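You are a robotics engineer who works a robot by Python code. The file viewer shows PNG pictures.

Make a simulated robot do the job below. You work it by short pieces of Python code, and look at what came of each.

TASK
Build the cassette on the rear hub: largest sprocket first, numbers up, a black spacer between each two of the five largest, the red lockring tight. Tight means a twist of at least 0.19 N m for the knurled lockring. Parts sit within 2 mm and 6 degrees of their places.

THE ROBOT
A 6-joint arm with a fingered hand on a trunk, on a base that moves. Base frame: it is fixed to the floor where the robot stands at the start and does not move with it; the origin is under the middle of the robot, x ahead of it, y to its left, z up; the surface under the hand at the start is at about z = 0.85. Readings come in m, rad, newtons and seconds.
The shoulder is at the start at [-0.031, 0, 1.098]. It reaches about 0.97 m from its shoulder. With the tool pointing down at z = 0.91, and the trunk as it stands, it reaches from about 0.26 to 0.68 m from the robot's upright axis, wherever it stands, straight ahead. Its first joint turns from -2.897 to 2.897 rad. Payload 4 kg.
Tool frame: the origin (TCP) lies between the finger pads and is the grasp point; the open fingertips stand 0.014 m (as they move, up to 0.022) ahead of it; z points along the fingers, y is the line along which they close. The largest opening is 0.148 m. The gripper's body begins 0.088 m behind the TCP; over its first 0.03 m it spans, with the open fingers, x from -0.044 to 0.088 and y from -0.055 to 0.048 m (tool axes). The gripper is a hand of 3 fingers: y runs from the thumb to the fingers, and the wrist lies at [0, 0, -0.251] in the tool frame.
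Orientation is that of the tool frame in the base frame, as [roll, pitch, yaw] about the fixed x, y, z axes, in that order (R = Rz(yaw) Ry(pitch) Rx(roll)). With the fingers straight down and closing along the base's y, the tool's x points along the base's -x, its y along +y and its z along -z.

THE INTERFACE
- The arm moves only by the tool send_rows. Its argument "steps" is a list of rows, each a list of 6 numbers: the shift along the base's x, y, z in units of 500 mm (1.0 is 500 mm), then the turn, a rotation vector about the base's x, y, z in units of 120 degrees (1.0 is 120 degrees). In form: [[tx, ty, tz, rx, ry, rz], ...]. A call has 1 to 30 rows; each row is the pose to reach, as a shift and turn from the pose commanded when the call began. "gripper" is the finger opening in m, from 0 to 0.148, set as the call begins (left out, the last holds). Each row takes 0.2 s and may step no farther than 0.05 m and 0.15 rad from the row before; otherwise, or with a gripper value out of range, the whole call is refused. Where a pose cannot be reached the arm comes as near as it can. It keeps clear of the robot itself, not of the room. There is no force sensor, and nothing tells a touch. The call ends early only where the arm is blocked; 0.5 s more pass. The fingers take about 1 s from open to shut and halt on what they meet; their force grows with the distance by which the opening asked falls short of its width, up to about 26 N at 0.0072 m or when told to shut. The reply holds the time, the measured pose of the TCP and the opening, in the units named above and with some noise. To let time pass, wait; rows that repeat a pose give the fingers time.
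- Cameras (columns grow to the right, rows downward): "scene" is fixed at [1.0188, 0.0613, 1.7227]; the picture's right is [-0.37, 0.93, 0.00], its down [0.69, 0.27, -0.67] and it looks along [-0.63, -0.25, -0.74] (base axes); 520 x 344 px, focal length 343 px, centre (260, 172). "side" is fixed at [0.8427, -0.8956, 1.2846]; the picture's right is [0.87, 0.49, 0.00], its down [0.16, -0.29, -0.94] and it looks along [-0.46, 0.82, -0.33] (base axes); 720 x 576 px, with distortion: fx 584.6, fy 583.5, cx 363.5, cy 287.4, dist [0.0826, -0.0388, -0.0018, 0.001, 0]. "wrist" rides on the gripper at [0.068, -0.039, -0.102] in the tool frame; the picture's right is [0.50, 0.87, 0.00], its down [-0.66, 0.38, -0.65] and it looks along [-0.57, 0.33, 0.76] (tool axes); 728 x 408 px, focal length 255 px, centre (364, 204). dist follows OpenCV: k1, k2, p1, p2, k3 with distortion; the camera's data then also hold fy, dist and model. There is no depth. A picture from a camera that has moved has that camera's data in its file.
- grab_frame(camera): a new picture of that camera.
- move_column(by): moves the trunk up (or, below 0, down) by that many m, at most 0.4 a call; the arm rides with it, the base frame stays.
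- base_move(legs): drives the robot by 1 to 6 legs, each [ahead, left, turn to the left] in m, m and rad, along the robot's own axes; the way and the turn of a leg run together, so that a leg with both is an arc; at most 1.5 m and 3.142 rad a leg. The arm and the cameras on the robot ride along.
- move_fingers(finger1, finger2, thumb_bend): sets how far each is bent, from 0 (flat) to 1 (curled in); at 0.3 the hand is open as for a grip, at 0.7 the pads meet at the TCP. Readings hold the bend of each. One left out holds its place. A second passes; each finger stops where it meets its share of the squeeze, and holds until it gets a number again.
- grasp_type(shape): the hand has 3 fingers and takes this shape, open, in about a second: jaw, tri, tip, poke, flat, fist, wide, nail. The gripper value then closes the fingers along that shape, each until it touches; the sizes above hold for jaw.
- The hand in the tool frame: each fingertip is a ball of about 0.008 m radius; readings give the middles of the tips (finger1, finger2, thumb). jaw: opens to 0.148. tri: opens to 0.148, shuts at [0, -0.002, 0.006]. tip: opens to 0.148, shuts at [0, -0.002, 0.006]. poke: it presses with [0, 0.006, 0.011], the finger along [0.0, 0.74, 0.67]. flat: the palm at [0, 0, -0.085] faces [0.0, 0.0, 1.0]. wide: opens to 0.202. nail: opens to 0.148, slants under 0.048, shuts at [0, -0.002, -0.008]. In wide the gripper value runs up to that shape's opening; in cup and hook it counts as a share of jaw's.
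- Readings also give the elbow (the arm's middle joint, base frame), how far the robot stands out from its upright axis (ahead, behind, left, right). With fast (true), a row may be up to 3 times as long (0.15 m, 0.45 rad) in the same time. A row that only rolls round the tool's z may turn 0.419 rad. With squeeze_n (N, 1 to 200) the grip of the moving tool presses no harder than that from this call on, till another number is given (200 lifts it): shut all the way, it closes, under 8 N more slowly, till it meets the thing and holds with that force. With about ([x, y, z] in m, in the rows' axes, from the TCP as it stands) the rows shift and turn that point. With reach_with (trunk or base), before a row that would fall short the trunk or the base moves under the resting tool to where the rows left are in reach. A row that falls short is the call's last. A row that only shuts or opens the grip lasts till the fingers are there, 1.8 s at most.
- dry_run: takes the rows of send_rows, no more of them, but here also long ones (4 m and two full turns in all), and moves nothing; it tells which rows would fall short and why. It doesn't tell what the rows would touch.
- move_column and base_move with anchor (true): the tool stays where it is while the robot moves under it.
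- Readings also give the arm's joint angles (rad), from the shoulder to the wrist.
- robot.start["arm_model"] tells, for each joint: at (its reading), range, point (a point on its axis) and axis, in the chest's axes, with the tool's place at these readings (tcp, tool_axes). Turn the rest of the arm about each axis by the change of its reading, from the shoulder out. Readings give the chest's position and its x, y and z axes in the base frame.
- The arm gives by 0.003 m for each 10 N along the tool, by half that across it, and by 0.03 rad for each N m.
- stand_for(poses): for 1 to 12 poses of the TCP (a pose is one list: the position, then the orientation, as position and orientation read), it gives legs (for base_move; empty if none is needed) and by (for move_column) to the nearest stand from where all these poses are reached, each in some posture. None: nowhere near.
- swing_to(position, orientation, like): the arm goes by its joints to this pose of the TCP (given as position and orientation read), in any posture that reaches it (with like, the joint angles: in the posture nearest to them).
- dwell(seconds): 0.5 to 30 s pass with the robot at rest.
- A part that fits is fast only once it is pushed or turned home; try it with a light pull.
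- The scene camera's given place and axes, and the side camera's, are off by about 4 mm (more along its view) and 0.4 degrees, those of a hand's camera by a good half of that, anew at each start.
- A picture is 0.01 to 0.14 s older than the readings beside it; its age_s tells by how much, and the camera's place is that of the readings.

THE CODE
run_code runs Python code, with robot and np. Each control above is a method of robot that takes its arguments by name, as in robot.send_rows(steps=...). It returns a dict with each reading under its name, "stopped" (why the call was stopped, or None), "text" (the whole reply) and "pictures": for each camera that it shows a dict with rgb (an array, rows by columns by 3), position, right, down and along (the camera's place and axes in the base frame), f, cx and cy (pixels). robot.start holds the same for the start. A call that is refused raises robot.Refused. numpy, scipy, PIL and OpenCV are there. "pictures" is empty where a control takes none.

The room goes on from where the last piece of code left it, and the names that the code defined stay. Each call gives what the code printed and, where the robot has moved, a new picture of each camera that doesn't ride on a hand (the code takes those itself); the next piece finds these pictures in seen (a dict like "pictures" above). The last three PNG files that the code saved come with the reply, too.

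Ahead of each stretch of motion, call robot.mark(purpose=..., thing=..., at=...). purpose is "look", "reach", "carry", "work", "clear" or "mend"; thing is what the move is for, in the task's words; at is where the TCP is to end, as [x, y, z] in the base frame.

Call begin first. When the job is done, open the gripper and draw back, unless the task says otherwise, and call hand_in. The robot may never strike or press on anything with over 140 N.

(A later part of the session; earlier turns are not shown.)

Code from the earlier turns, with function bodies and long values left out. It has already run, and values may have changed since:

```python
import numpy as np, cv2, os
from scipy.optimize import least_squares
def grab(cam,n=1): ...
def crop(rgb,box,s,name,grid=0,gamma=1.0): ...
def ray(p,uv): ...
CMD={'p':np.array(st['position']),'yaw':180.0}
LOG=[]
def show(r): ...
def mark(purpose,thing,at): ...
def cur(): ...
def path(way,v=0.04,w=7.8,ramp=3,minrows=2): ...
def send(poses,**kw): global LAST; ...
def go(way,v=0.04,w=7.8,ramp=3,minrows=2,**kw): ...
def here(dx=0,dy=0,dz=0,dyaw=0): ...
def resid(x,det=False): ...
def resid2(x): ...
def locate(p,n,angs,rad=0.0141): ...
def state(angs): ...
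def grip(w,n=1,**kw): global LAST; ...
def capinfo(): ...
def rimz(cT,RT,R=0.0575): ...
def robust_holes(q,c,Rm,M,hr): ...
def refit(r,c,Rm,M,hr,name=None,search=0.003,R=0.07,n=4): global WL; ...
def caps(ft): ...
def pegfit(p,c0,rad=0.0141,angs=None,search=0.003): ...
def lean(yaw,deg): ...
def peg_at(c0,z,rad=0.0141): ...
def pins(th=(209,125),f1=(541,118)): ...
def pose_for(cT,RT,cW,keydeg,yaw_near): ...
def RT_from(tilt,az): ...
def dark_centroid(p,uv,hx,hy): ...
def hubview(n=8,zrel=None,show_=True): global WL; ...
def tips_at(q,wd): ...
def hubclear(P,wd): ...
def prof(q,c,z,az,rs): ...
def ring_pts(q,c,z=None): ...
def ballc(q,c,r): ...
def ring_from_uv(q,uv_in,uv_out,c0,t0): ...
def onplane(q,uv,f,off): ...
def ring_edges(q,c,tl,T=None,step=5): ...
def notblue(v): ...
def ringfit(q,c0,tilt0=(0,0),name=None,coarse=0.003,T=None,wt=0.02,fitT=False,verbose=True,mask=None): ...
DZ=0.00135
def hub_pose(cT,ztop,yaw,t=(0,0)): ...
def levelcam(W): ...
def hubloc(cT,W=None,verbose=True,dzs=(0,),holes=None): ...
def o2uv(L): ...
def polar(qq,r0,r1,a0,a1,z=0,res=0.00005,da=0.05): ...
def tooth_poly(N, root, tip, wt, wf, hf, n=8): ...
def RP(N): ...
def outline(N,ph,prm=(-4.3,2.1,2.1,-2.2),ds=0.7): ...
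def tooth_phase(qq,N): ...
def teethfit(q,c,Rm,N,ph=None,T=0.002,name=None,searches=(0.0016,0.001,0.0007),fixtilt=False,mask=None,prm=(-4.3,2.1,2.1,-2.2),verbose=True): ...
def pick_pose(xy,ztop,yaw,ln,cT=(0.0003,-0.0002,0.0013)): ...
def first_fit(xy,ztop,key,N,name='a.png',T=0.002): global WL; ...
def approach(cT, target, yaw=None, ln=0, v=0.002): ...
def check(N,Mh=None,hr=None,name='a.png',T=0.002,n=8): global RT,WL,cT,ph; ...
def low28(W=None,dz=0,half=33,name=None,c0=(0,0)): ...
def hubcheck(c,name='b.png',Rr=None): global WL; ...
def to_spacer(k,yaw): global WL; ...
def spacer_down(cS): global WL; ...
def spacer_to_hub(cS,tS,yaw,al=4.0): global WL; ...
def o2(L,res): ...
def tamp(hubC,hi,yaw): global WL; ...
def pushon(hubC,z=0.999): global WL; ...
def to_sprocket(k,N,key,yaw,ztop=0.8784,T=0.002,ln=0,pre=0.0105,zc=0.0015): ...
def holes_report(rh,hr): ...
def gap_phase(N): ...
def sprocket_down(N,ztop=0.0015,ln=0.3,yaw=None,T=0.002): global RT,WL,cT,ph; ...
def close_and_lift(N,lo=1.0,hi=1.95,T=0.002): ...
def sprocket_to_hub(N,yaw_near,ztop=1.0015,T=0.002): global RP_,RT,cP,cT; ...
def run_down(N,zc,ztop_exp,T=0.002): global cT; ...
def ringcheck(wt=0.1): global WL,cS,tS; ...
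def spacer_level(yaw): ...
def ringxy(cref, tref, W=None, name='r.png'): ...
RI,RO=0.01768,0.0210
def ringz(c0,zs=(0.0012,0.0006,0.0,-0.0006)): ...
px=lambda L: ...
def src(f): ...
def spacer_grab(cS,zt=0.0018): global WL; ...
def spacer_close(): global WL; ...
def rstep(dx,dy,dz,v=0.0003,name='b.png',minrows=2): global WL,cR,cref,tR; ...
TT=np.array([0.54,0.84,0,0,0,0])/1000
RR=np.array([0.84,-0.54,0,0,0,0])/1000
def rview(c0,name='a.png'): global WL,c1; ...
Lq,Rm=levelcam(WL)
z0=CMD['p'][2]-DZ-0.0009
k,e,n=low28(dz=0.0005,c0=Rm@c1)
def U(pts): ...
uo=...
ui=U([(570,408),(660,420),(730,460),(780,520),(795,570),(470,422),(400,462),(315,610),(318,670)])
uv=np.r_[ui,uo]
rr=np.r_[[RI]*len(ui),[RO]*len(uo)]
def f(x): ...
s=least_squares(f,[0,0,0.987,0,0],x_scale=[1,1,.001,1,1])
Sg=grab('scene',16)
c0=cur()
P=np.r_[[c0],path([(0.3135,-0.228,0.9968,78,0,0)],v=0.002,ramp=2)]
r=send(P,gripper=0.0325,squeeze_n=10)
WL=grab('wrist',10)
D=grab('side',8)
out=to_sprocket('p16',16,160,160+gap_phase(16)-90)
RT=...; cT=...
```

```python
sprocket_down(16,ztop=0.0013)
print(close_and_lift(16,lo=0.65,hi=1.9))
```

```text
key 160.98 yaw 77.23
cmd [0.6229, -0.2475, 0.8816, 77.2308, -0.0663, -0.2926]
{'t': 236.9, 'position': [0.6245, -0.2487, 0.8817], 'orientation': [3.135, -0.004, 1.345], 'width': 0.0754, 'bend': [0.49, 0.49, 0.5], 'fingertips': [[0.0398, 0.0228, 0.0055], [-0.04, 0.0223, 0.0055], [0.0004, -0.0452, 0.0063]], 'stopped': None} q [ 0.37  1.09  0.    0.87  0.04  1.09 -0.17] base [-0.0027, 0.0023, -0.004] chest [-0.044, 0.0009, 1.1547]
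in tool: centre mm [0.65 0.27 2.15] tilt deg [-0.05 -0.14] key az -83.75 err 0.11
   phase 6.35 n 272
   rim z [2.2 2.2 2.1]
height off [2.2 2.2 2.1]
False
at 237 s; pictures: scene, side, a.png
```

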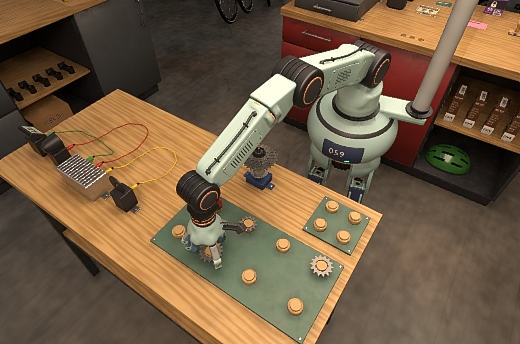

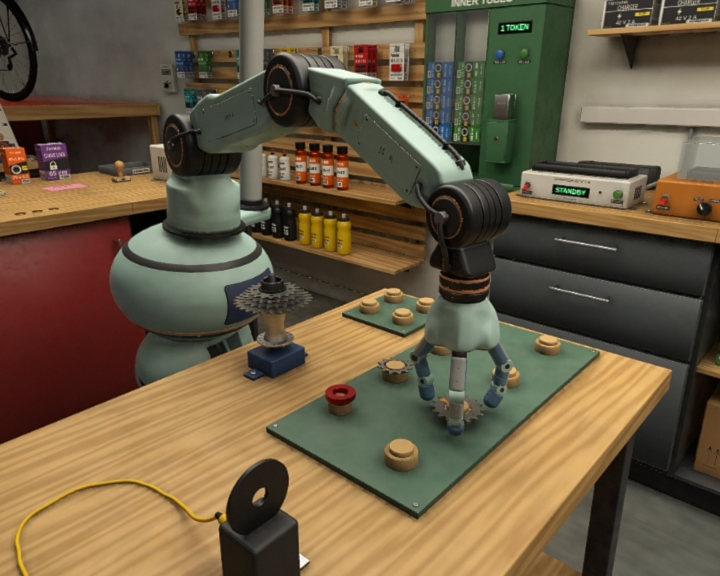

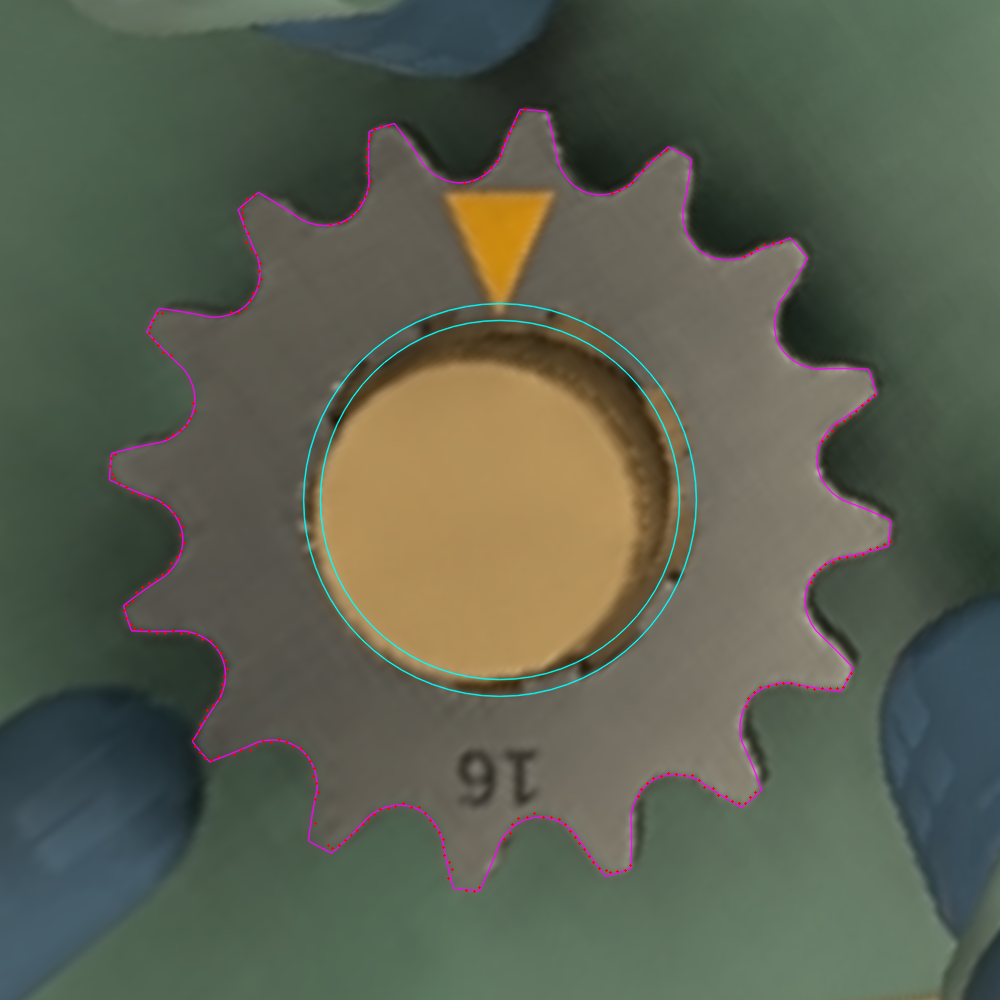

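```python
go([here(dz=-0.0006)],v=0.001,ramp=1); check(16)
print(close_and_lift(16,lo=0.6,hi=1.75))
```

```text
cmd [0.6229, -0.2475, 0.881, 77.2308, -0.0663, -0.2926]
{'t': 237.5, 'position': [0.6247, -0.2487, 0.8813], 'orientation': [3.135, -0.004, 1.345], 'width': 0.0754, 'bend': [0.49, 0.49, 0.5], 'fingertips': [[0.0398, 0.0228, 0.0055], [-0.04, 0.0223, 0.0055], [0.0004, -0.0452, 0.0063]], 'stopped': None} q [ 0.37  1.09  0.    0.87  0.04  1.09 -0.17] base [-0.0027, 0.0023, -0.004] chest [-0.0439, 0.0009, 1.1547]
in tool: centre mm [0.71 0.14 1.12] tilt deg [ 0.01 -0.26] key az -83.85 err 0.1
   phase 6.28 n 284
   rim z [1.2 1.2 1. ]
{'t': 238.6, 'position': [0.6248, -0.2487, 0.8813], 'orientation': [3.135, -0.004, 1.345], 'width': 0.0638, 'bend': [0.54, 0.52, 0.52], 'fingertips': [[0.0323, 0.0187, 0.0058], [-0.0348, 0.0204, 0.0054], [0.0002, -0.0408, 0.0059]], 'stopped': None} q [ 0.37  1.09  0.    0.87  0.04  1.08 -0.17] base [-0.0027, 0.0023, -0.004] chest [-0.0439, 0.0009, 1.1547]
in tool: centre mm [-0.94 -0.81  0.89] tilt deg [-0.21 -0.1 ] key az -83.89 err 0.1
   phase 6.07 n 247
   rim z [1.  0.8 0.8]
cmd [0.6229, -0.2475, 0.884, 77.2308, -0.0663, -0.2926]
{'t': 239.9, 'position': [0.6251, -0.2473, 0.8849], 'orientation': [3.135, -0.004, 1.345], 'width': 0.0632, 'bend': [0.55, 0.53, 0.52], 'fingertips': [[0.0318, 0.0192, 0.0041], [-0.0348, 0.0207, 0.0064], [0.0001, -0.0392, 0.0052]], 'stopped': None} q [ 0.37  1.09  0.    0.87  0.04  1.09 -0.17] base [-0.0027, 0.0023, -0.004] chest [-0.044, 0.0009, 1.1547]
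in tool: centre mm [-1.28 -0.15  0.03] tilt deg [ 0.42 -0.51] key az -83.7 err 0.11
   phase 6.44 n 219
   rim z [-0.   0.4 -0.3]
True
at 240 s; pictures: scene, side, a.png
```

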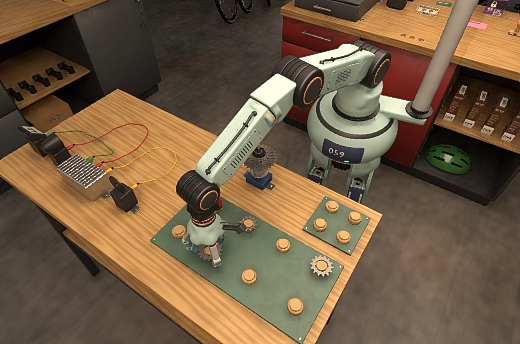

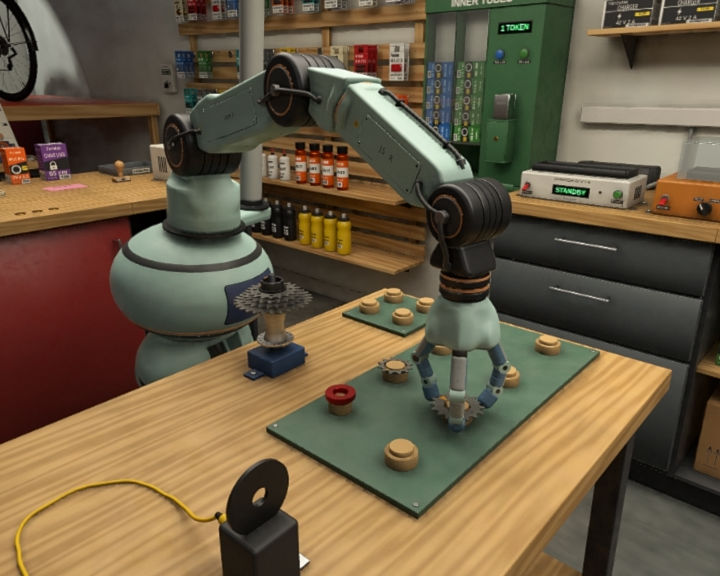

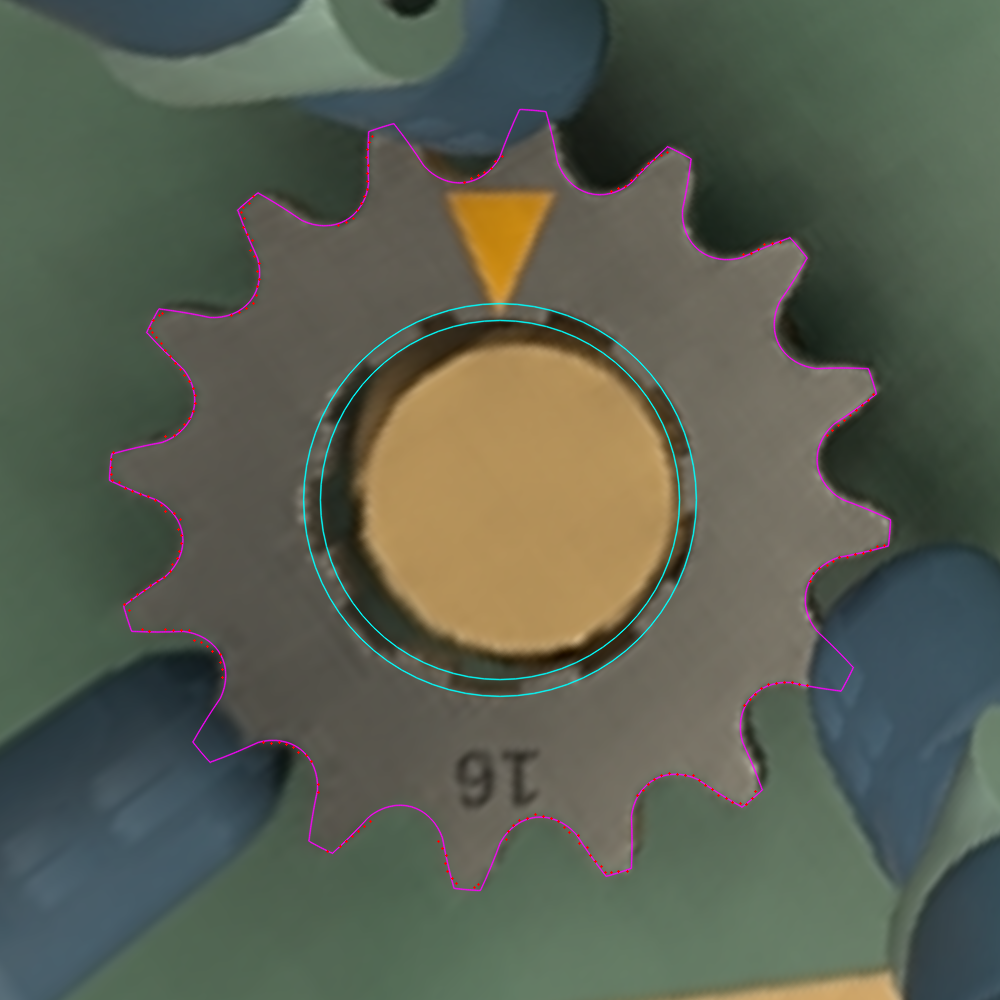

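```python
HO=np.array([0.3151,-0.2277]); o=sprocket_to_hub(16,85,ztop=1.0012)
check(16,name=None,n=12); cP,RP_=cT.copy(),RT.copy(); o=hubcheck(cP,Rr=RP_)
```

```text
[ 0.3159 -0.2262  1.0026 84.4135 -0.4673 -0.4677]
17 every row is in reach
cmd [0.3159, -0.2262, 1.0026, 84.4135, -0.4673, -0.4677]
{'t': 243.8, 'position': [0.3182, -0.2269, 1.0037], 'orientation': [3.135, 0.007, 1.468], 'width': 0.0627, 'bend': [0.55, 0.53, 0.52], 'fingertips': [[0.0309, 0.019, 0.0047], [-0.0341, 0.0198, 0.0059], [0.0001, -0.0392, 0.0052]], 'stopped': None} q [ 0.61  0.23  0.    2.14  0.09  0.68 -0.58] base [-0.0027, 0.0023, -0.004] chest [-0.044, 0.0009, 1.1547]
in tool: centre mm [-1.69 -0.14 -0.23] tilt deg [ 0.77 -0.64] key az -83.89 err 0.15
   phase 5.33 n 227
   rim z [-0.4  0.3 -0.6]
key 168.1 tilt [0.11 0.01]
dz 0 rel. part: axle [-0.3  -0.54] 4.55 0.1 rim [-0.39 -0.21] 14.3 0.09 holes  part top z 1.0012
dz 0.001 rel. part: axle [-0.64  0.21] 4.5 0.1 rim [-0.7   0.47] 14.17 0.09 holes  part top z 1.0002
28T rel. [-0.61  0.23] 0.09 69 tcp [ 0.318  -0.2257  1.0024]
in tool: centre mm [-1.73 -0.12 -0.19] tilt deg [ 0.79 -0.63] key az -83.89 err 0.15
   phase 5.33 n 226
   rim z [-0.4  0.4 -0.5]
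dz 0 rel. part: axle [-0.29 -0.09] 4.55 0.11 rim [-0.37  0.23] 14.31 0.1 holes  part top z 1.0014
dz 0.001 rel. part: axle [-0.63  0.65] 4.5 0.11 rim [-0.68  0.91] 14.17 0.09 holes  part top z 1.0004
28T rel. [-0.6   0.67] 0.1 69 tcp [ 0.318  -0.2257  1.0024]
at 244 s; pictures: scene, side, a.png, b.png
```

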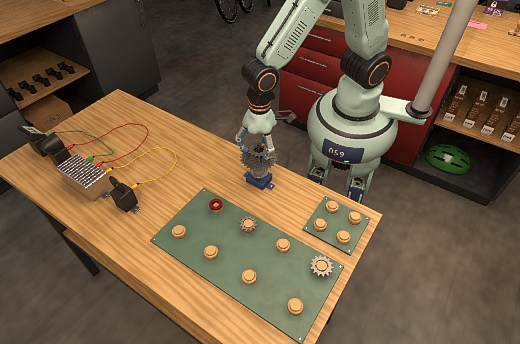

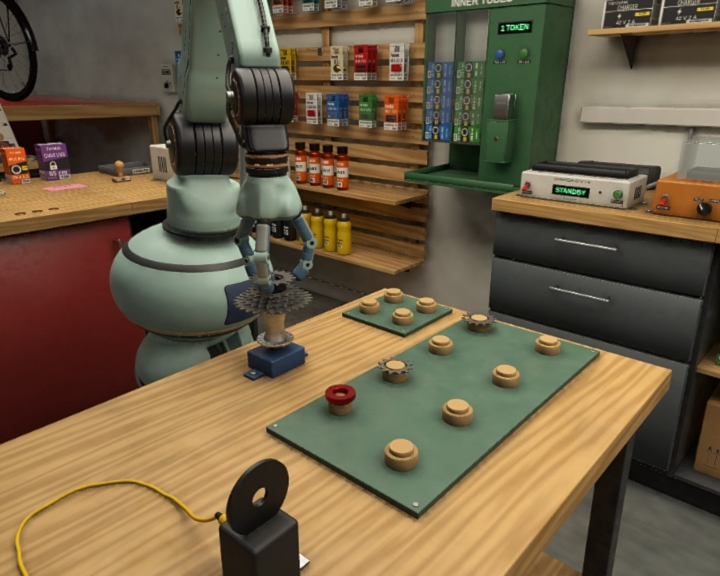

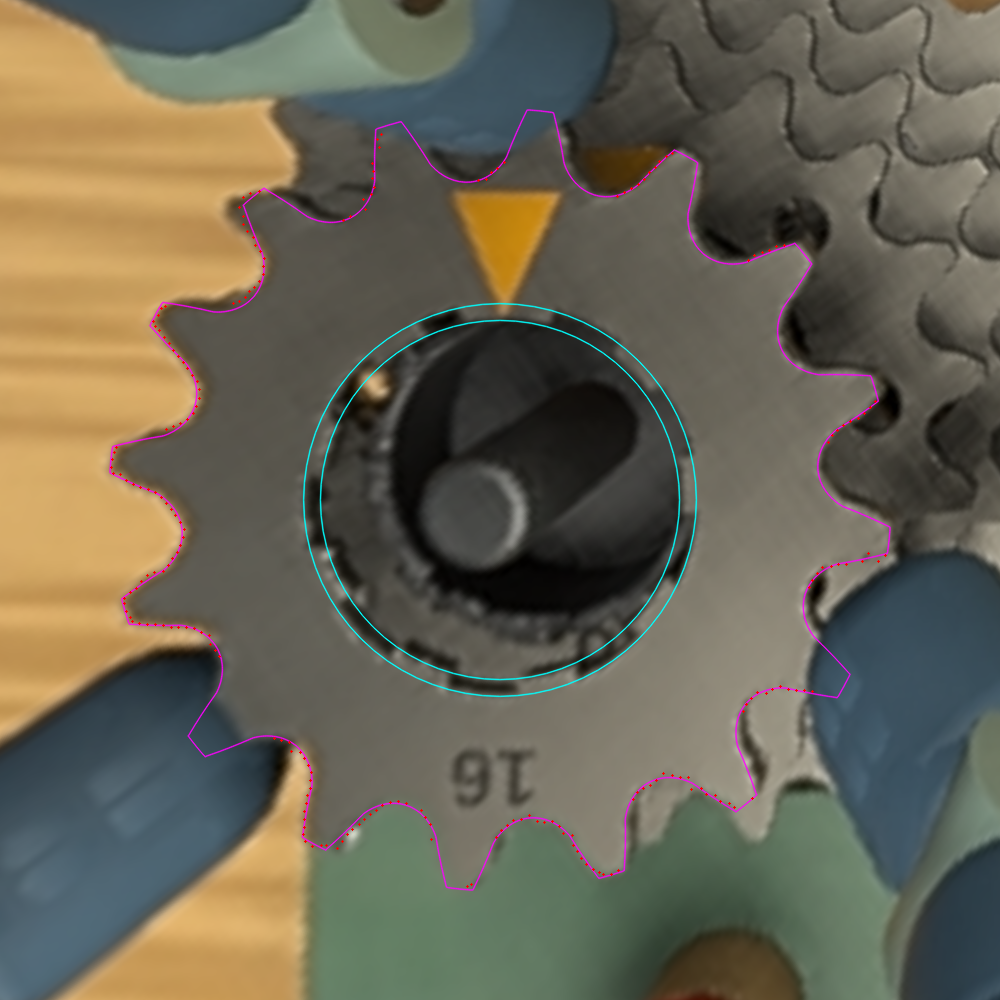

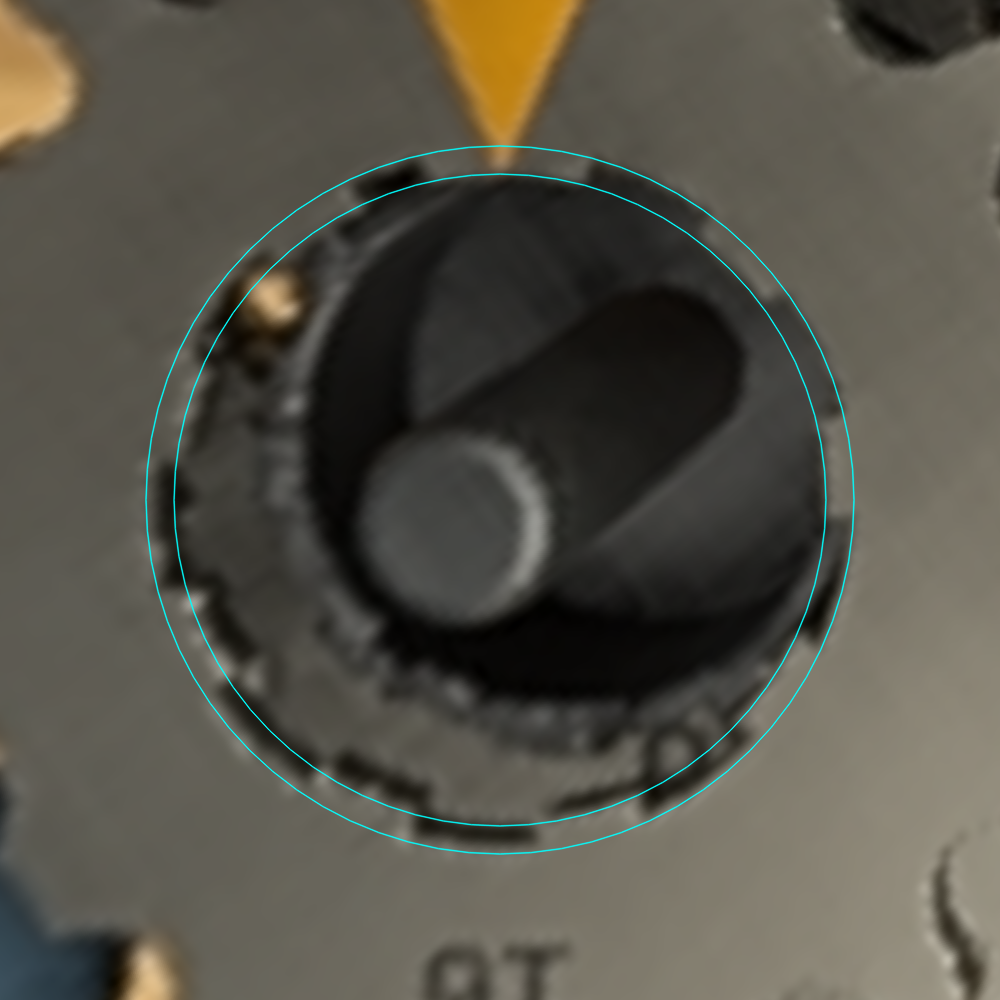

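```python
def sstep(dr,dt,dz,dyaw=0,N=16,T=0.002,v=0.0005,name='b.png',minrows=2):
    global cT,RT,cN,RN
    go([here(dz=dz/1000,dyaw=dyaw)+dr*RR+dt*TT],v=v,ramp=1,minrows=minrows)
    return slook(N,T,name)
def slook(N=16,T=0.002,name='b.png'):
    global cT,RT
    cT,RT=cP.copy(),RP_.copy(); check(N,name=None,T=T,n=10); Lq,Rm=levelcam(WL)
    print('key',round(np.degrees(np.arctan2(*(Rm@RT)[[1,0],0])),2),'tilt',np.round(np.degrees((Rm@RT)[:2,2]),2))
    o,rel=hubcheck(cT,Rr=RT,name=name); e=rel[:2]*1000-[0.1,0.05]; print('to move: r %.2f t %.2f'%(e@RR[:2]*1000,e@TT[:2]*1000)); return o,rel
o=sstep(-0.85,0.14,-1.0,0.9)
```

```text
cmd [0.3153, -0.2256, 1.0016, 85.3135, -0.4673, -0.4677]
{'t': 244.8, 'position': [0.3171, -0.2263, 1.0013], 'orientation': [3.135, 0.006, 1.487], 'width': 0.0627, 'bend': [0.55, 0.53, 0.52], 'fingertips': [[0.0309, 0.019, 0.0047], [-0.0352, 0.0203, 0.0065], [0.0001, -0.0392, 0.0052]], 'stopped': None} q [ 0.61  0.23  0.    2.15  0.09  0.68 -0.6 ] base [-0.0027, 0.0023, -0.004] chest [-0.044, 0.0009, 1.1547]
in tool: centre mm [-1.54 -0.19 -0.08] tilt deg [ 0.34 -0.26] key az -82.97 err 0.16
   phase 6.71 n 209
   rim z [-0.2  0.2 -0.2]
key 168.59 tilt [-0.07  0.06]
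dz 0 rel. part: axle [ 1.48 -1.12] 4.51 0.11 rim [ 1.32 -0.99] 14.23 0.08 holes  part top z 1.0003
dz 0.001 rel. part: axle [ 1.1  -0.36] 4.47 0.1 rim [ 0.98 -0.3 ] 14.1 0.08 holes  part top z 0.9993
28T rel. [ 0.96 -0.23] 0.14 68 tcp [ 0.3161 -0.2248  1.0005]
to move: r 0.87 t 0.23
at 245 s; pictures: scene, side, b.png
```

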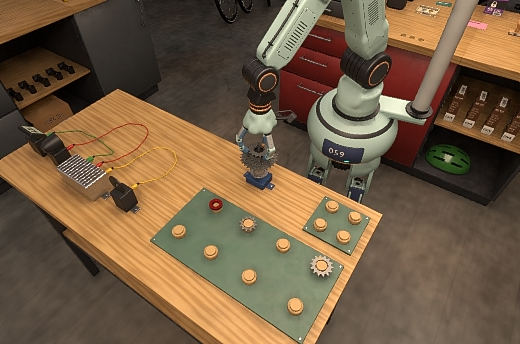

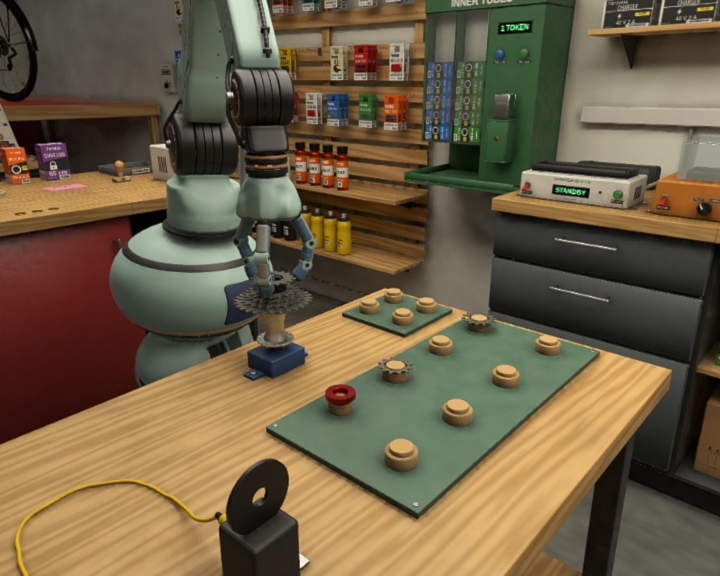

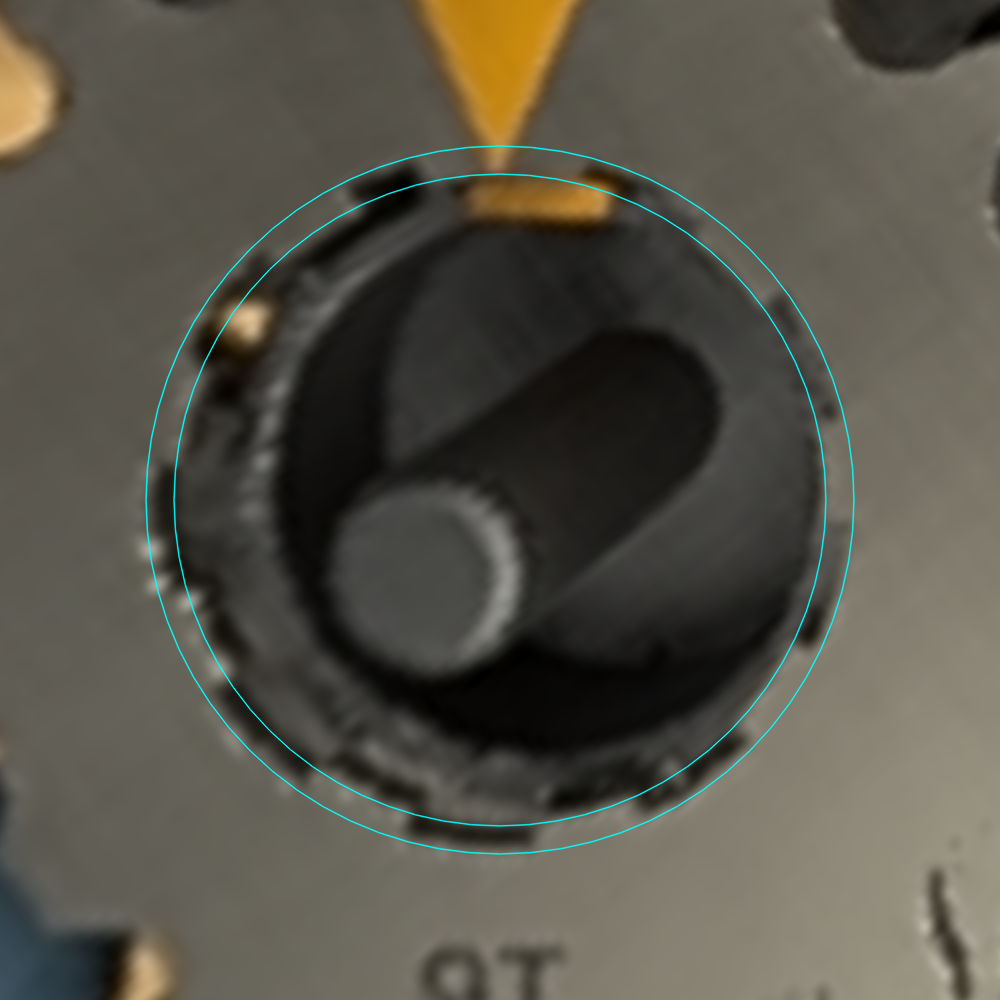

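```python
print(LOG[-1][1].keys())
jk=[k for k in LOG[-1][1] if 'joint' in k]; print(jk)
for c,l in LOG[-38:]:
    if abs(c[0]-0.314)<0.004 and c[2]<1.005:
        print(round(l['t'],1) if 't' in l else '',np.round(c[:3]*1000,2).tolist(),np.round(c[3],1),np.round(np.array(l[jk[0]])*1000,1).tolist(),np.round(np.array(l['position'])*1000,1).tolist())
print(robot.start['arm_model'])
```

```text
dict_keys(['stopped', 'text', 't', 'position', 'orientation', 'width', 'shape', 'bend', 'fingertips', 'joint angles', 'elbow', "joints allow a turn about the tool's z of", 'trunk travel left (down, up)', 'robot x, y, heading', 'stands out', 'chest position', 'chest axes'])
['joint angles', "joints allow a turn about the tool's z of"]
201.7 [313.54, -227.76, 1000.69] 82.5 [618.0, 236.0, 0.0, 2143.0, 89.0, 675.0, -548.0] [315.1, -227.9, 1000.7]
202.4 [313.24, -227.68, 999.69] 82.5 [618.0, 236.0, 0.0, 2145.0, 89.0, 675.0, -548.0] [314.9, -227.8, 1000.6]
202.9 [312.84, -227.63, 999.29] 82.5 [618.0, 237.0, 0.0, 2145.0, 89.0, 674.0, -548.0] [316.6, -228.7, 999.6]
203.4 [312.34, -227.55, 999.29] 82.5 [620.0, 236.0, 0.0, 2147.0, 89.0, 672.0, -550.0] [316.1, -227.5, 999.2]
204.1 [312.64, -227.45, 997.79] 82.5 [620.0, 237.0, 0.0, 2149.0, 89.0, 668.0, -550.0] [314.2, -228.2, 998.2]
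205.5 [312.64, -227.45, 991.0] 82.5 [618.0, 253.0, 0.0, 2154.0, 93.0, 649.0, -552.0] [313.2, -227.8, 991.3]
206.5 [312.64, -227.45, 991.0] 82.5 [618.0, 253.0, 0.0, 2154.0, 91.0, 649.0, -552.0] [313.2, -228.2, 991.5]
219.1 [313.67, -227.17, 1003.58] 82.0 [620.0, 232.0, 0.0, 2136.0, 89.0, 691.0, -548.0] [316.1, -227.3, 1003.3]
219.9 [312.77, -227.41, 1002.28] 82.0 [620.0, 234.0, 0.0, 2138.0, 89.0, 688.0, -548.0] [315.9, -228.1, 1001.8]
220.8 [312.52, -227.48, 1001.28] 82.0 [620.0, 236.0, 0.0, 2140.0, 91.0, 686.0, -548.0] [315.5, -227.8, 1001.4]
221.5 [312.27, -227.56, 1001.28] 82.0 [623.0, 234.0, 0.0, 2142.0, 91.0, 684.0, -552.0] [314.2, -228.8, 1001.6]
222.2 [312.52, -227.36, 1001.28] 82.0 [621.0, 232.0, 0.0, 2143.0, 91.0, 684.0, -550.0] [313.3, -226.6, 1002.8]
222.9 [312.72, -227.49, 1001.28] 82.0 [621.0, 232.0, 0.0, 2143.0, 91.0, 684.0, -550.0] [313.2, -226.6, 1002.8]
223.5 [312.92, -227.64, 1001.28] 82.0 [623.0, 234.0, 0.0, 2142.0, 91.0, 686.0, -552.0] [314.2, -229.1, 1000.8]
224.2 [313.0, -227.39, 1001.28] 82.0 [620.0, 234.0, 0.0, 2142.0, 89.0, 684.0, -548.0] [315.5, -227.8, 1001.2]
224.6 [312.86, -227.6, 1001.28] 82.0 [620.0, 234.0, 0.0, 2142.0, 91.0, 684.0, -548.0] [315.5, -227.9, 1001.2]
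225.3 [312.86, -227.57, 999.68] 82.0 [620.0, 236.0, 0.0, 2142.0, 91.0, 682.0, -550.0] [315.9, -226.5, 1001.1]
226.0 [313.17, -227.73, 999.18] 82.0 [620.0, 237.0, 0.0, 2142.0, 91.0, 681.0, -550.0] [314.0, -228.3, 999.0]
226.8 [313.47, -228.1, 999.18] 82.0 [621.0, 241.0, 0.0, 2140.0, 91.0, 681.0, -552.0] [315.6, -228.9, 999.8]
227.5 [313.47, -228.1, 997.68] 82.0 [621.0, 243.0, 0.0, 2140.0, 91.0, 679.0, -552.0] [314.7, -228.4, 998.1]
228.3 [313.47, -228.1, 995.8] 82.0 [620.0, 248.0, 0.0, 2142.0, 91.0, 674.0, -550.0] [316.2, -228.6, 996.3]
229.5 [313.47, -228.1, 995.8] 82.0 [620.0, 248.0, 0.0, 2142.0, 91.0, 672.0, -550.0] [316.6, -228.8, 996.4]
230.4 [313.5, -228.0, 1004.5] 78.0 [621.0, 229.0, 0.0, 2136.0, 89.0, 693.0, -478.0] [314.6, -229.3, 1004.0]
232.9 [313.5, -228.0, 996.8] 78.0 [620.0, 244.0, 0.0, 2142.0, 91.0, 674.0, -478.0] [315.1, -228.7, 997.9]
243.8 [315.9, -226.19, 1002.57] 84.4 [613.0, 230.0, 0.0, 2140.0, 87.0, 681.0, -576.0] [318.2, -226.9, 1003.7]
244.8 [315.27, -225.61, 1001.57] 85.3 [613.0, 230.0, 0.0, 2147.0, 87.0, 675.0, -595.0] [317.1, -226.3, 1001.3]
{'at': [0.58032, -0.16895, 0.0, 1.73608, 0.08535, 1.44478, -2.15653], 'range': [[-2.86234, 2.86234], [-1.46608, 2.05949], [0.0, 0.0], [0.03491, 2.56563], [-2.86234, 2.86234], [-2.00713, 2.00713], [-3.00197, 3.00197]], 'point': [[0.03, 0.0, -0.1675], [0.03, 0.0, 0.0], [0.0142, 0.0104, 0.1107], [0.0087, 0.014, 0.3755], [0.1011, -0.0466, 0.4139], [0.2976, -0.1754, 0.4148], [0.3084, -0.1755, 0.3456]], 'axis': [[0.0, 0.0, -1.0], [0.5483, 0.8363, 0.0], [0.0, 0.0, 0.0], [0.5483, 0.8363, 0.0], [0.8363, -0.5483, 0.0037], [0.546, 0.8334, 0.0853], [0.1545, -0.0001, -0.988]], 'slides': [False, False, False, False, False, False, False], 'tcp': [0.3363, -0.1755, 0.1671], 'tool_axes': [[-0.988, -0.0001, -0.1545], [-0.0001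, 1.0, -0.0001], [0.1545, -0.0001, -0.988]]}
at 245 s; pictures: none, as the robot has not moved
```

```python
o=sstep(0.35,0.12,-0.8,-0.2)
```

```text
cmd [0.3156, -0.2257, 1.0008, 85.1135, -0.4673, -0.4677]
{'t': 245.5, 'position': [0.3162, -0.2253, 0.9998], 'orientation': [3.135, 0.006, 1.487], 'width': 0.0627, 'bend': [0.55, 0.53, 0.52], 'fingertips': [[0.0309, 0.019, 0.0047], [-0.0352, 0.0203, 0.0065], [0.0001, -0.0392, 0.0052]], 'stopped': None} q [ 0.61  0.23  0.    2.14  0.09  0.67 -0.59] base [-0.0027, 0.0023, -0.004] chest [-0.0439, 0.0009, 1.1547]
in tool: centre mm [-1.65 -0.16  0.1 ] tilt deg [ 0.17 -0.09] key az -82.96 err 0.16
   phase 6.68 n 208
   rim z [0.  0.2 0.1]
key 168.59 tilt [-0.24  0.15]
dz 0 rel. part: axle [ 0.74 -1.54] 4.57 0.09 rim [ 0.73 -1.09] 14.44 0.1 holes  part top z 0.9993
dz 0.001 rel. part: axle [ 0.37 -0.77] 4.52 0.09 rim [ 0.39 -0.4 ] 14.3 0.1 holes  part top z 0.9983
28T rel. [ 0.21 -0.21] 0.12 68 tcp [ 0.317  -0.2251  0.9995]
to move: r 0.23 t -0.16
at 246 s; pictures: scene, side, b.png
```

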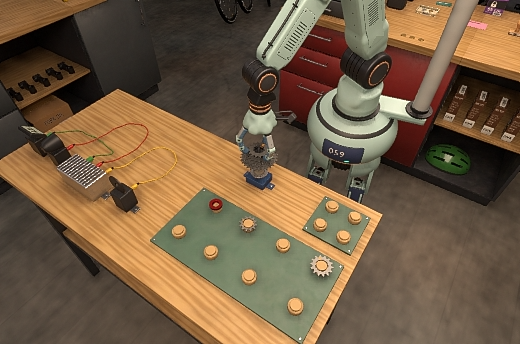

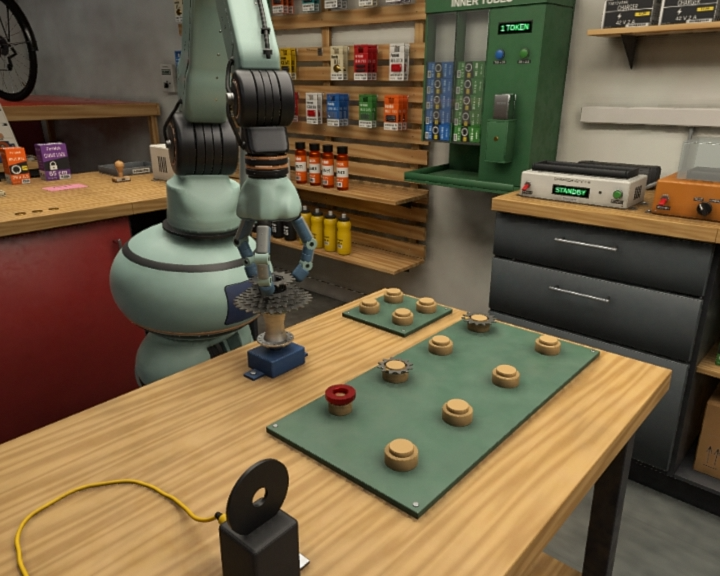

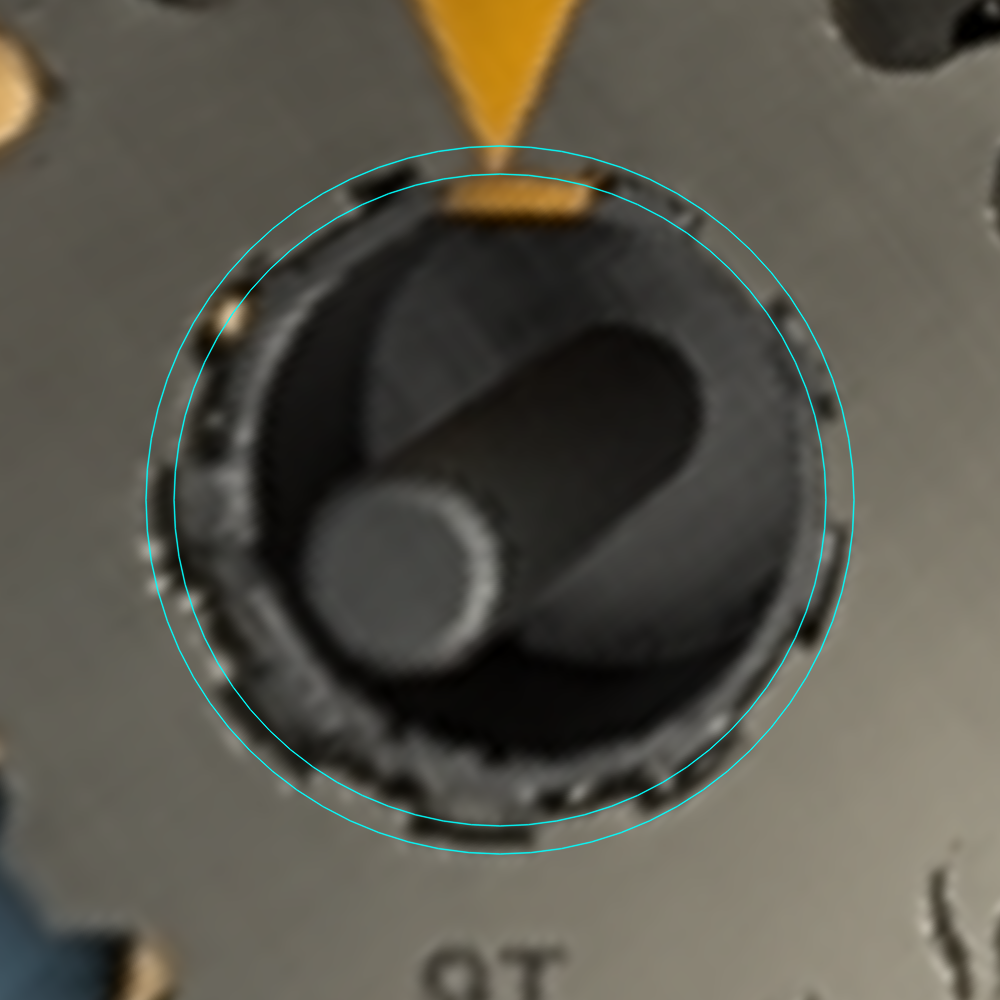

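```python
o=sstep(0.05,0.0,-1.8,0,v=0.0006)
```

```text
cmd [0.3157, -0.2257, 0.999, 85.1135, -0.4673, -0.4677]
{'t': 246.4, 'position': [0.3196, -0.2266, 0.9991], 'orientation': [3.135, 0.006, 1.487], 'width': 0.0627, 'bend': [0.55, 0.53, 0.52], 'fingertips': [[0.0309, 0.019, 0.0047], [-0.0352, 0.0203, 0.0065], [0.0001, -0.0392, 0.0052]], 'stopped': None} q [ 0.61  0.24  0.    2.14  0.09  0.67 -0.59] base [-0.0027, 0.0023, -0.004] chest [-0.044, 0.0008, 1.1547]
in tool: centre mm [-1.53 -0.25 -0.14] tilt deg [ 0.21 -0.1 ] key az -82.97 err 0.16
   phase 6.62 n 215
   rim z [-0.2 -0.  -0.2]
key 168.57 tilt [-0.19  0.27]
dz 0 rel. part: axle [ 0.42 -1.19] 4.5 0.15 rim [ 0.38 -0.95] 14.31 0.07 holes  part top z 0.9978
dz 0.001 rel. part: axle [ 0.05 -0.41] 4.45 0.15 rim [ 0.04 -0.24] 14.17 0.07 holes  part top z 0.9968
28T rel. [-0.05 -0.47] 0.11 65 tcp [ 0.3179 -0.2264  0.9992]
to move: r 0.16 t -0.52
at 246 s; pictures: scene, side, b.png
```

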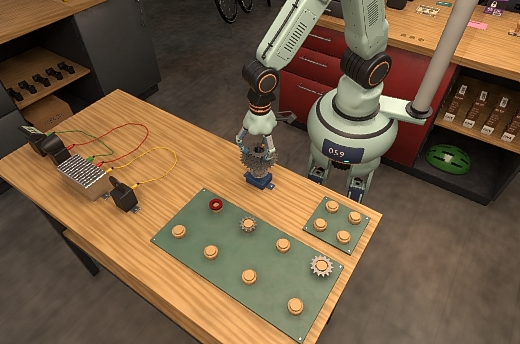

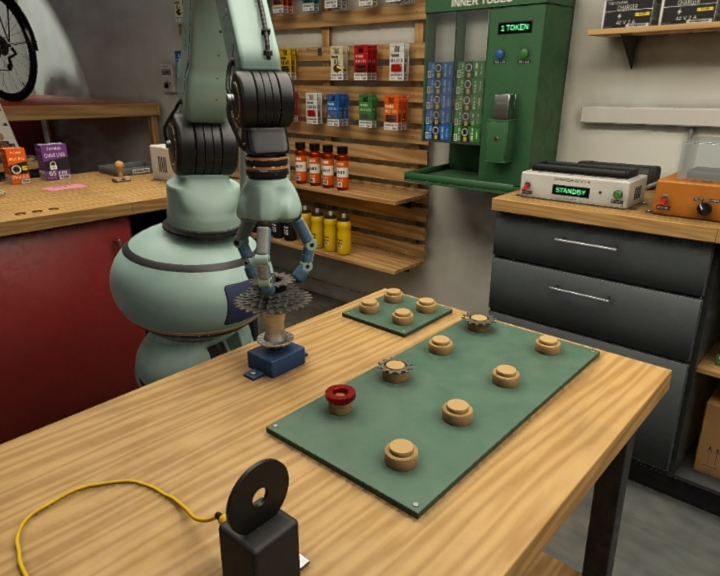

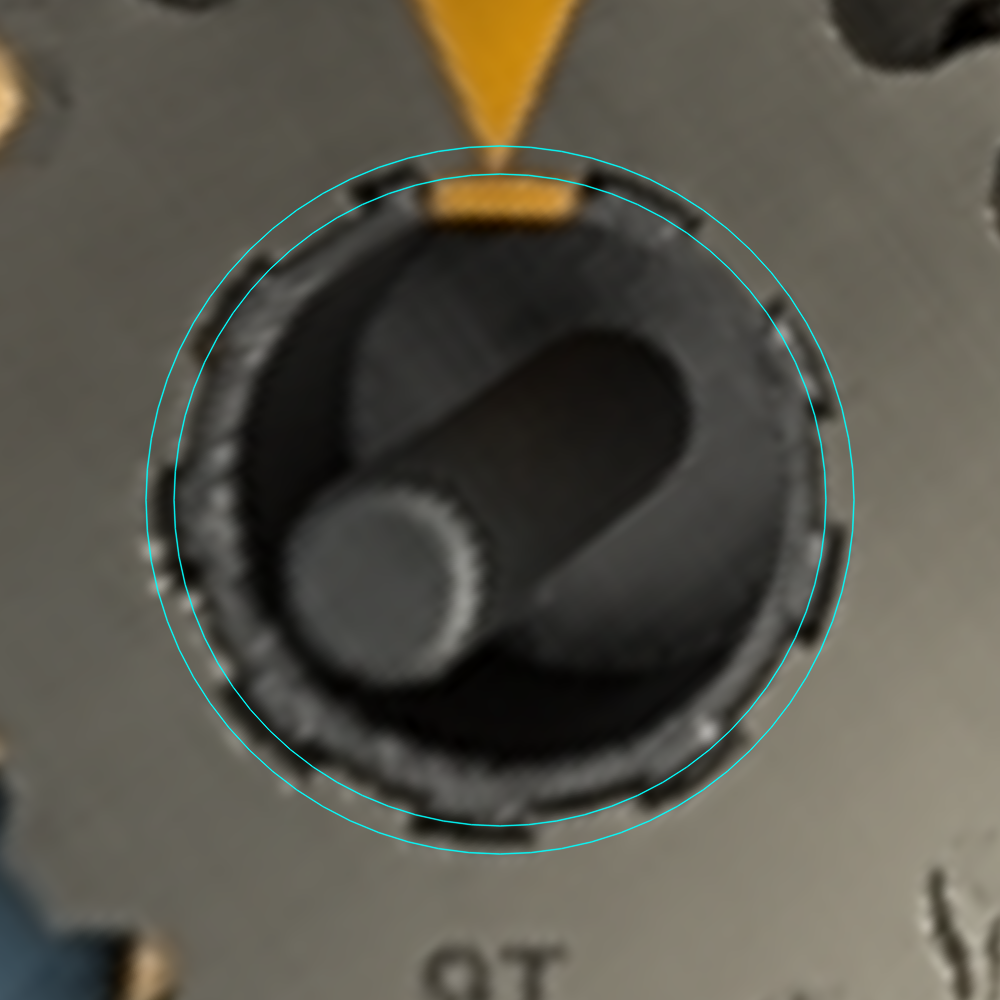

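```python
o=sstep(0.05,-0.2,-0.4,0,v=0.0003)
```

```text
cmd [0.3156, -0.2259, 0.9986, 85.1135, -0.4673, -0.4677]
{'t': 247.2, 'position': [0.3173, -0.2249, 0.9984], 'orientation': [3.135, 0.006, 1.487], 'width': 0.0627, 'bend': [0.55, 0.53, 0.52], 'fingertips': [[0.0309, 0.019, 0.0047], [-0.0352, 0.0203, 0.0065], [0.0001, -0.0392, 0.0052]], 'stopped': None} q [ 0.61  0.24  0.    2.15  0.09  0.67 -0.59] base [-0.0027, 0.0023, -0.004] chest [-0.0439, 0.0009, 1.1547]
in tool: centre mm [-1.52 -0.25 -0.1 ] tilt deg [ 0.23 -0.  ] key az -82.96 err 0.15
   phase 6.72 n 215
   rim z [-0.2  0.  -0.1]
key 168.63 tilt [-0.36  0.15]
dz 0 rel. part: axle [ 0.7  -1.67] 4.56 0.1 rim [ 0.69 -1.34] 14.41 0.13 holes  part top z 0.9973
dz 0.001 rel. part: axle [ 0.32 -0.88] 4.52 0.1 rim [ 0.35 -0.63] 14.27 0.13 holes  part top z 0.9963
28T rel. [ 0.15 -0.51] 0.13 65 tcp [ 0.318  -0.2255  0.9967]
to move: r 0.34 t -0.44
at 247 s; pictures: scene, side, b.png
```

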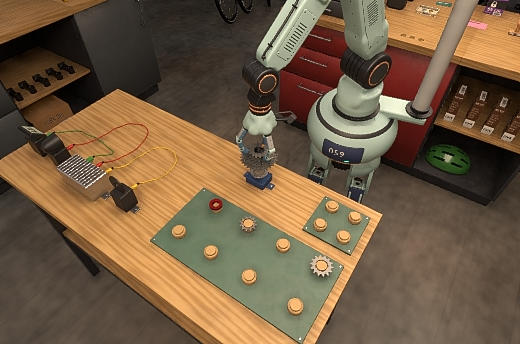

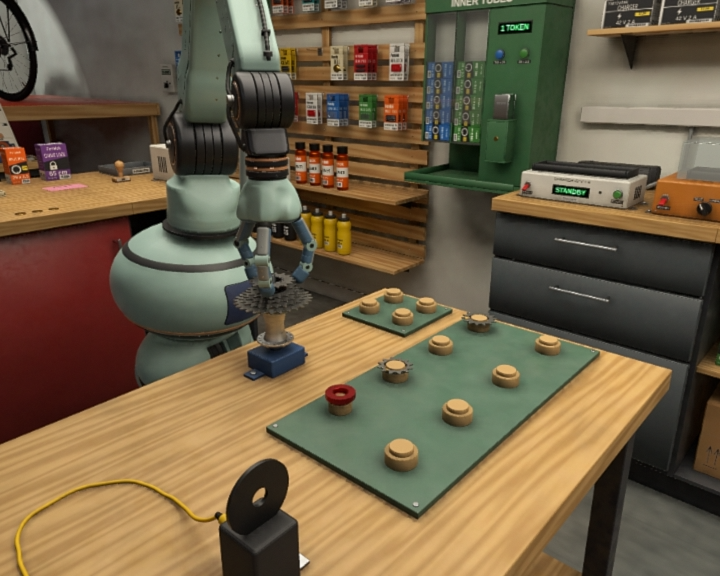

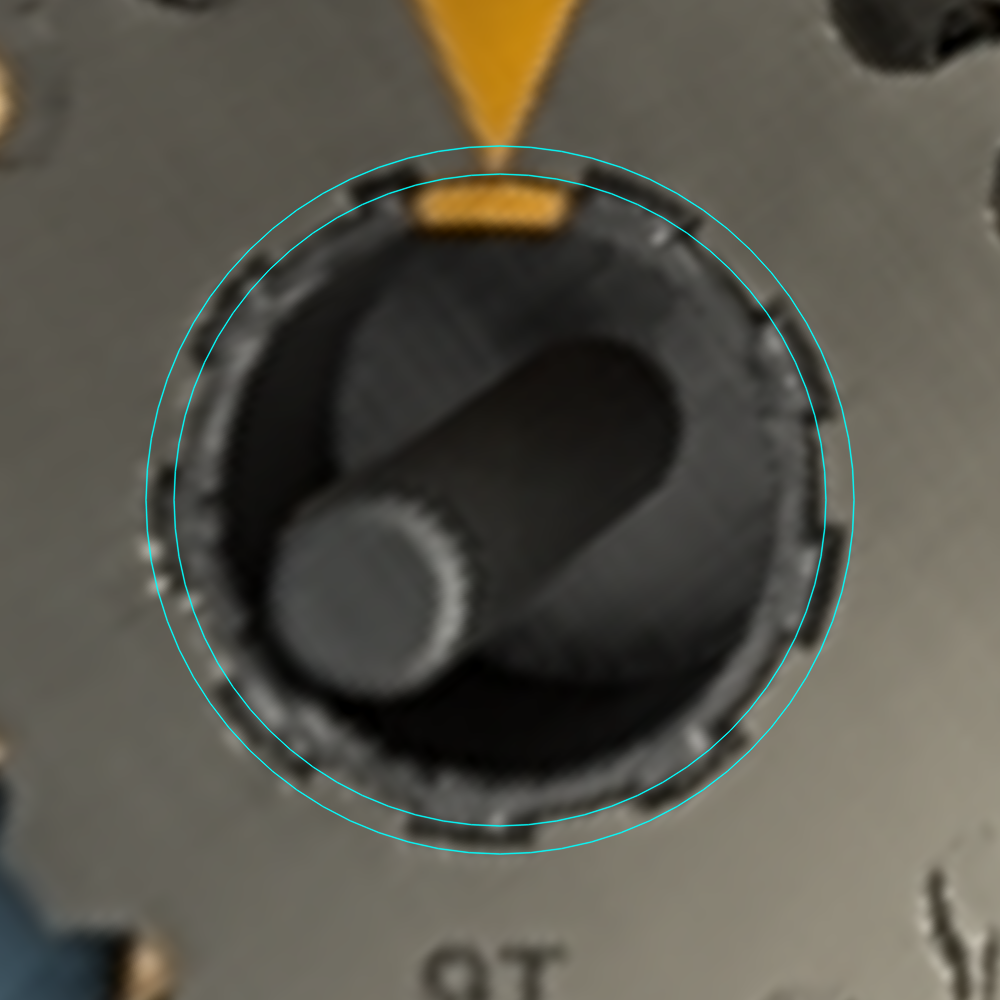

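```python
cP,RP_=cT.copy(),RT.copy()
tg=here(dz=0.9953-CMD['p'][2])+0.15*RR-0.15*TT
go([tg],v=0.0015,ramp=2); check(16,name=None)
mark('clear','16T sprocket',here(dz=0.05)); grip(round(2*RP(16)+0.011,4))
cT=np.r_[cP[:2],CMD['p'][2]-DZ-0.001-0.986]; check(16)
Lq,Rm=levelcam(WL); print('top z',round((Rm@cT)[2]+CMD['p'][2]-DZ,4),'tilt',np.round(np.degrees((Rm@RT)[:2,2]),2),'key',round(np.degrees(np.arctan2(*(Rm@RT)[[1,0],0])),2)); o=hubcheck(cT,name=None)
D=grab('side',10); crop(D['rgb'],(225,245,325,325),10,'d.png',10,0.7)
```

```text
cmd [0.3156, -0.2261, 0.9953, 85.1135, -0.4673, -0.4677]
{'t': 248.2, 'position': [0.3178, -0.2253, 0.9949], 'orientation': [3.135, 0.006, 1.487], 'width': 0.0627, 'bend': [0.55, 0.53, 0.52], 'fingertips': [[0.0309, 0.019, 0.0047], [-0.0352, 0.0203, 0.0065], [0.0001, -0.0392, 0.0052]], 'stopped': None} q [ 0.61  0.24  0.    2.15  0.09  0.66 -0.59] base [-0.0027, 0.0023, -0.004] chest [-0.0439, 0.0009, 1.1547]
in tool: centre mm [-1.75 -0.16 -0.42] tilt deg [0.99 0.31] key az -83.43 err 0.18
   phase 6.18 n 212
   rim z [-1.  -0.  -0.2]
{'t': 249.3, 'position': [0.3179, -0.2253, 0.9952], 'orientation': [3.135, 0.006, 1.487], 'width': 0.0765, 'bend': [0.5, 0.49, 0.49], 'fingertips': [[0.0398, 0.023, 0.0063], [-0.0404, 0.0237, 0.0058], [0.0002, -0.0457, 0.0046]], 'stopped': None} q [ 0.61  0.24  0.    2.15  0.09  0.66 -0.59] base [-0.0027, 0.0023, -0.004] chest [-0.044, 0.0009, 1.1547]
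in tool: centre mm [-1.61 -0.29  6.89] tilt deg [ 0.43 -0.42] key az -83.37 err 0.13
   phase 6.09 n 247
   rim z [6.8 7.2 6.6]
top z 0.9871 tilt [-0.02 -0.08] key 168.46
dz 0 rel. part: axle [ 0.39 -0.92] 4.53 0.19 rim [ 0.42 -0.64] 14.35 0.09 holes  part top z 0.9871
dz 0.001 rel. part: axle [-0.   -0.12] 4.48 0.19 rim [0.07 0.09] 14.2 0.09 holes  part top z 0.9861
28T rel. [-0.02 -0.09] 0.13 63 tcp [ 0.3179 -0.2252  0.9947]
at 249 s; pictures: scene, side, a.png, d.png
```

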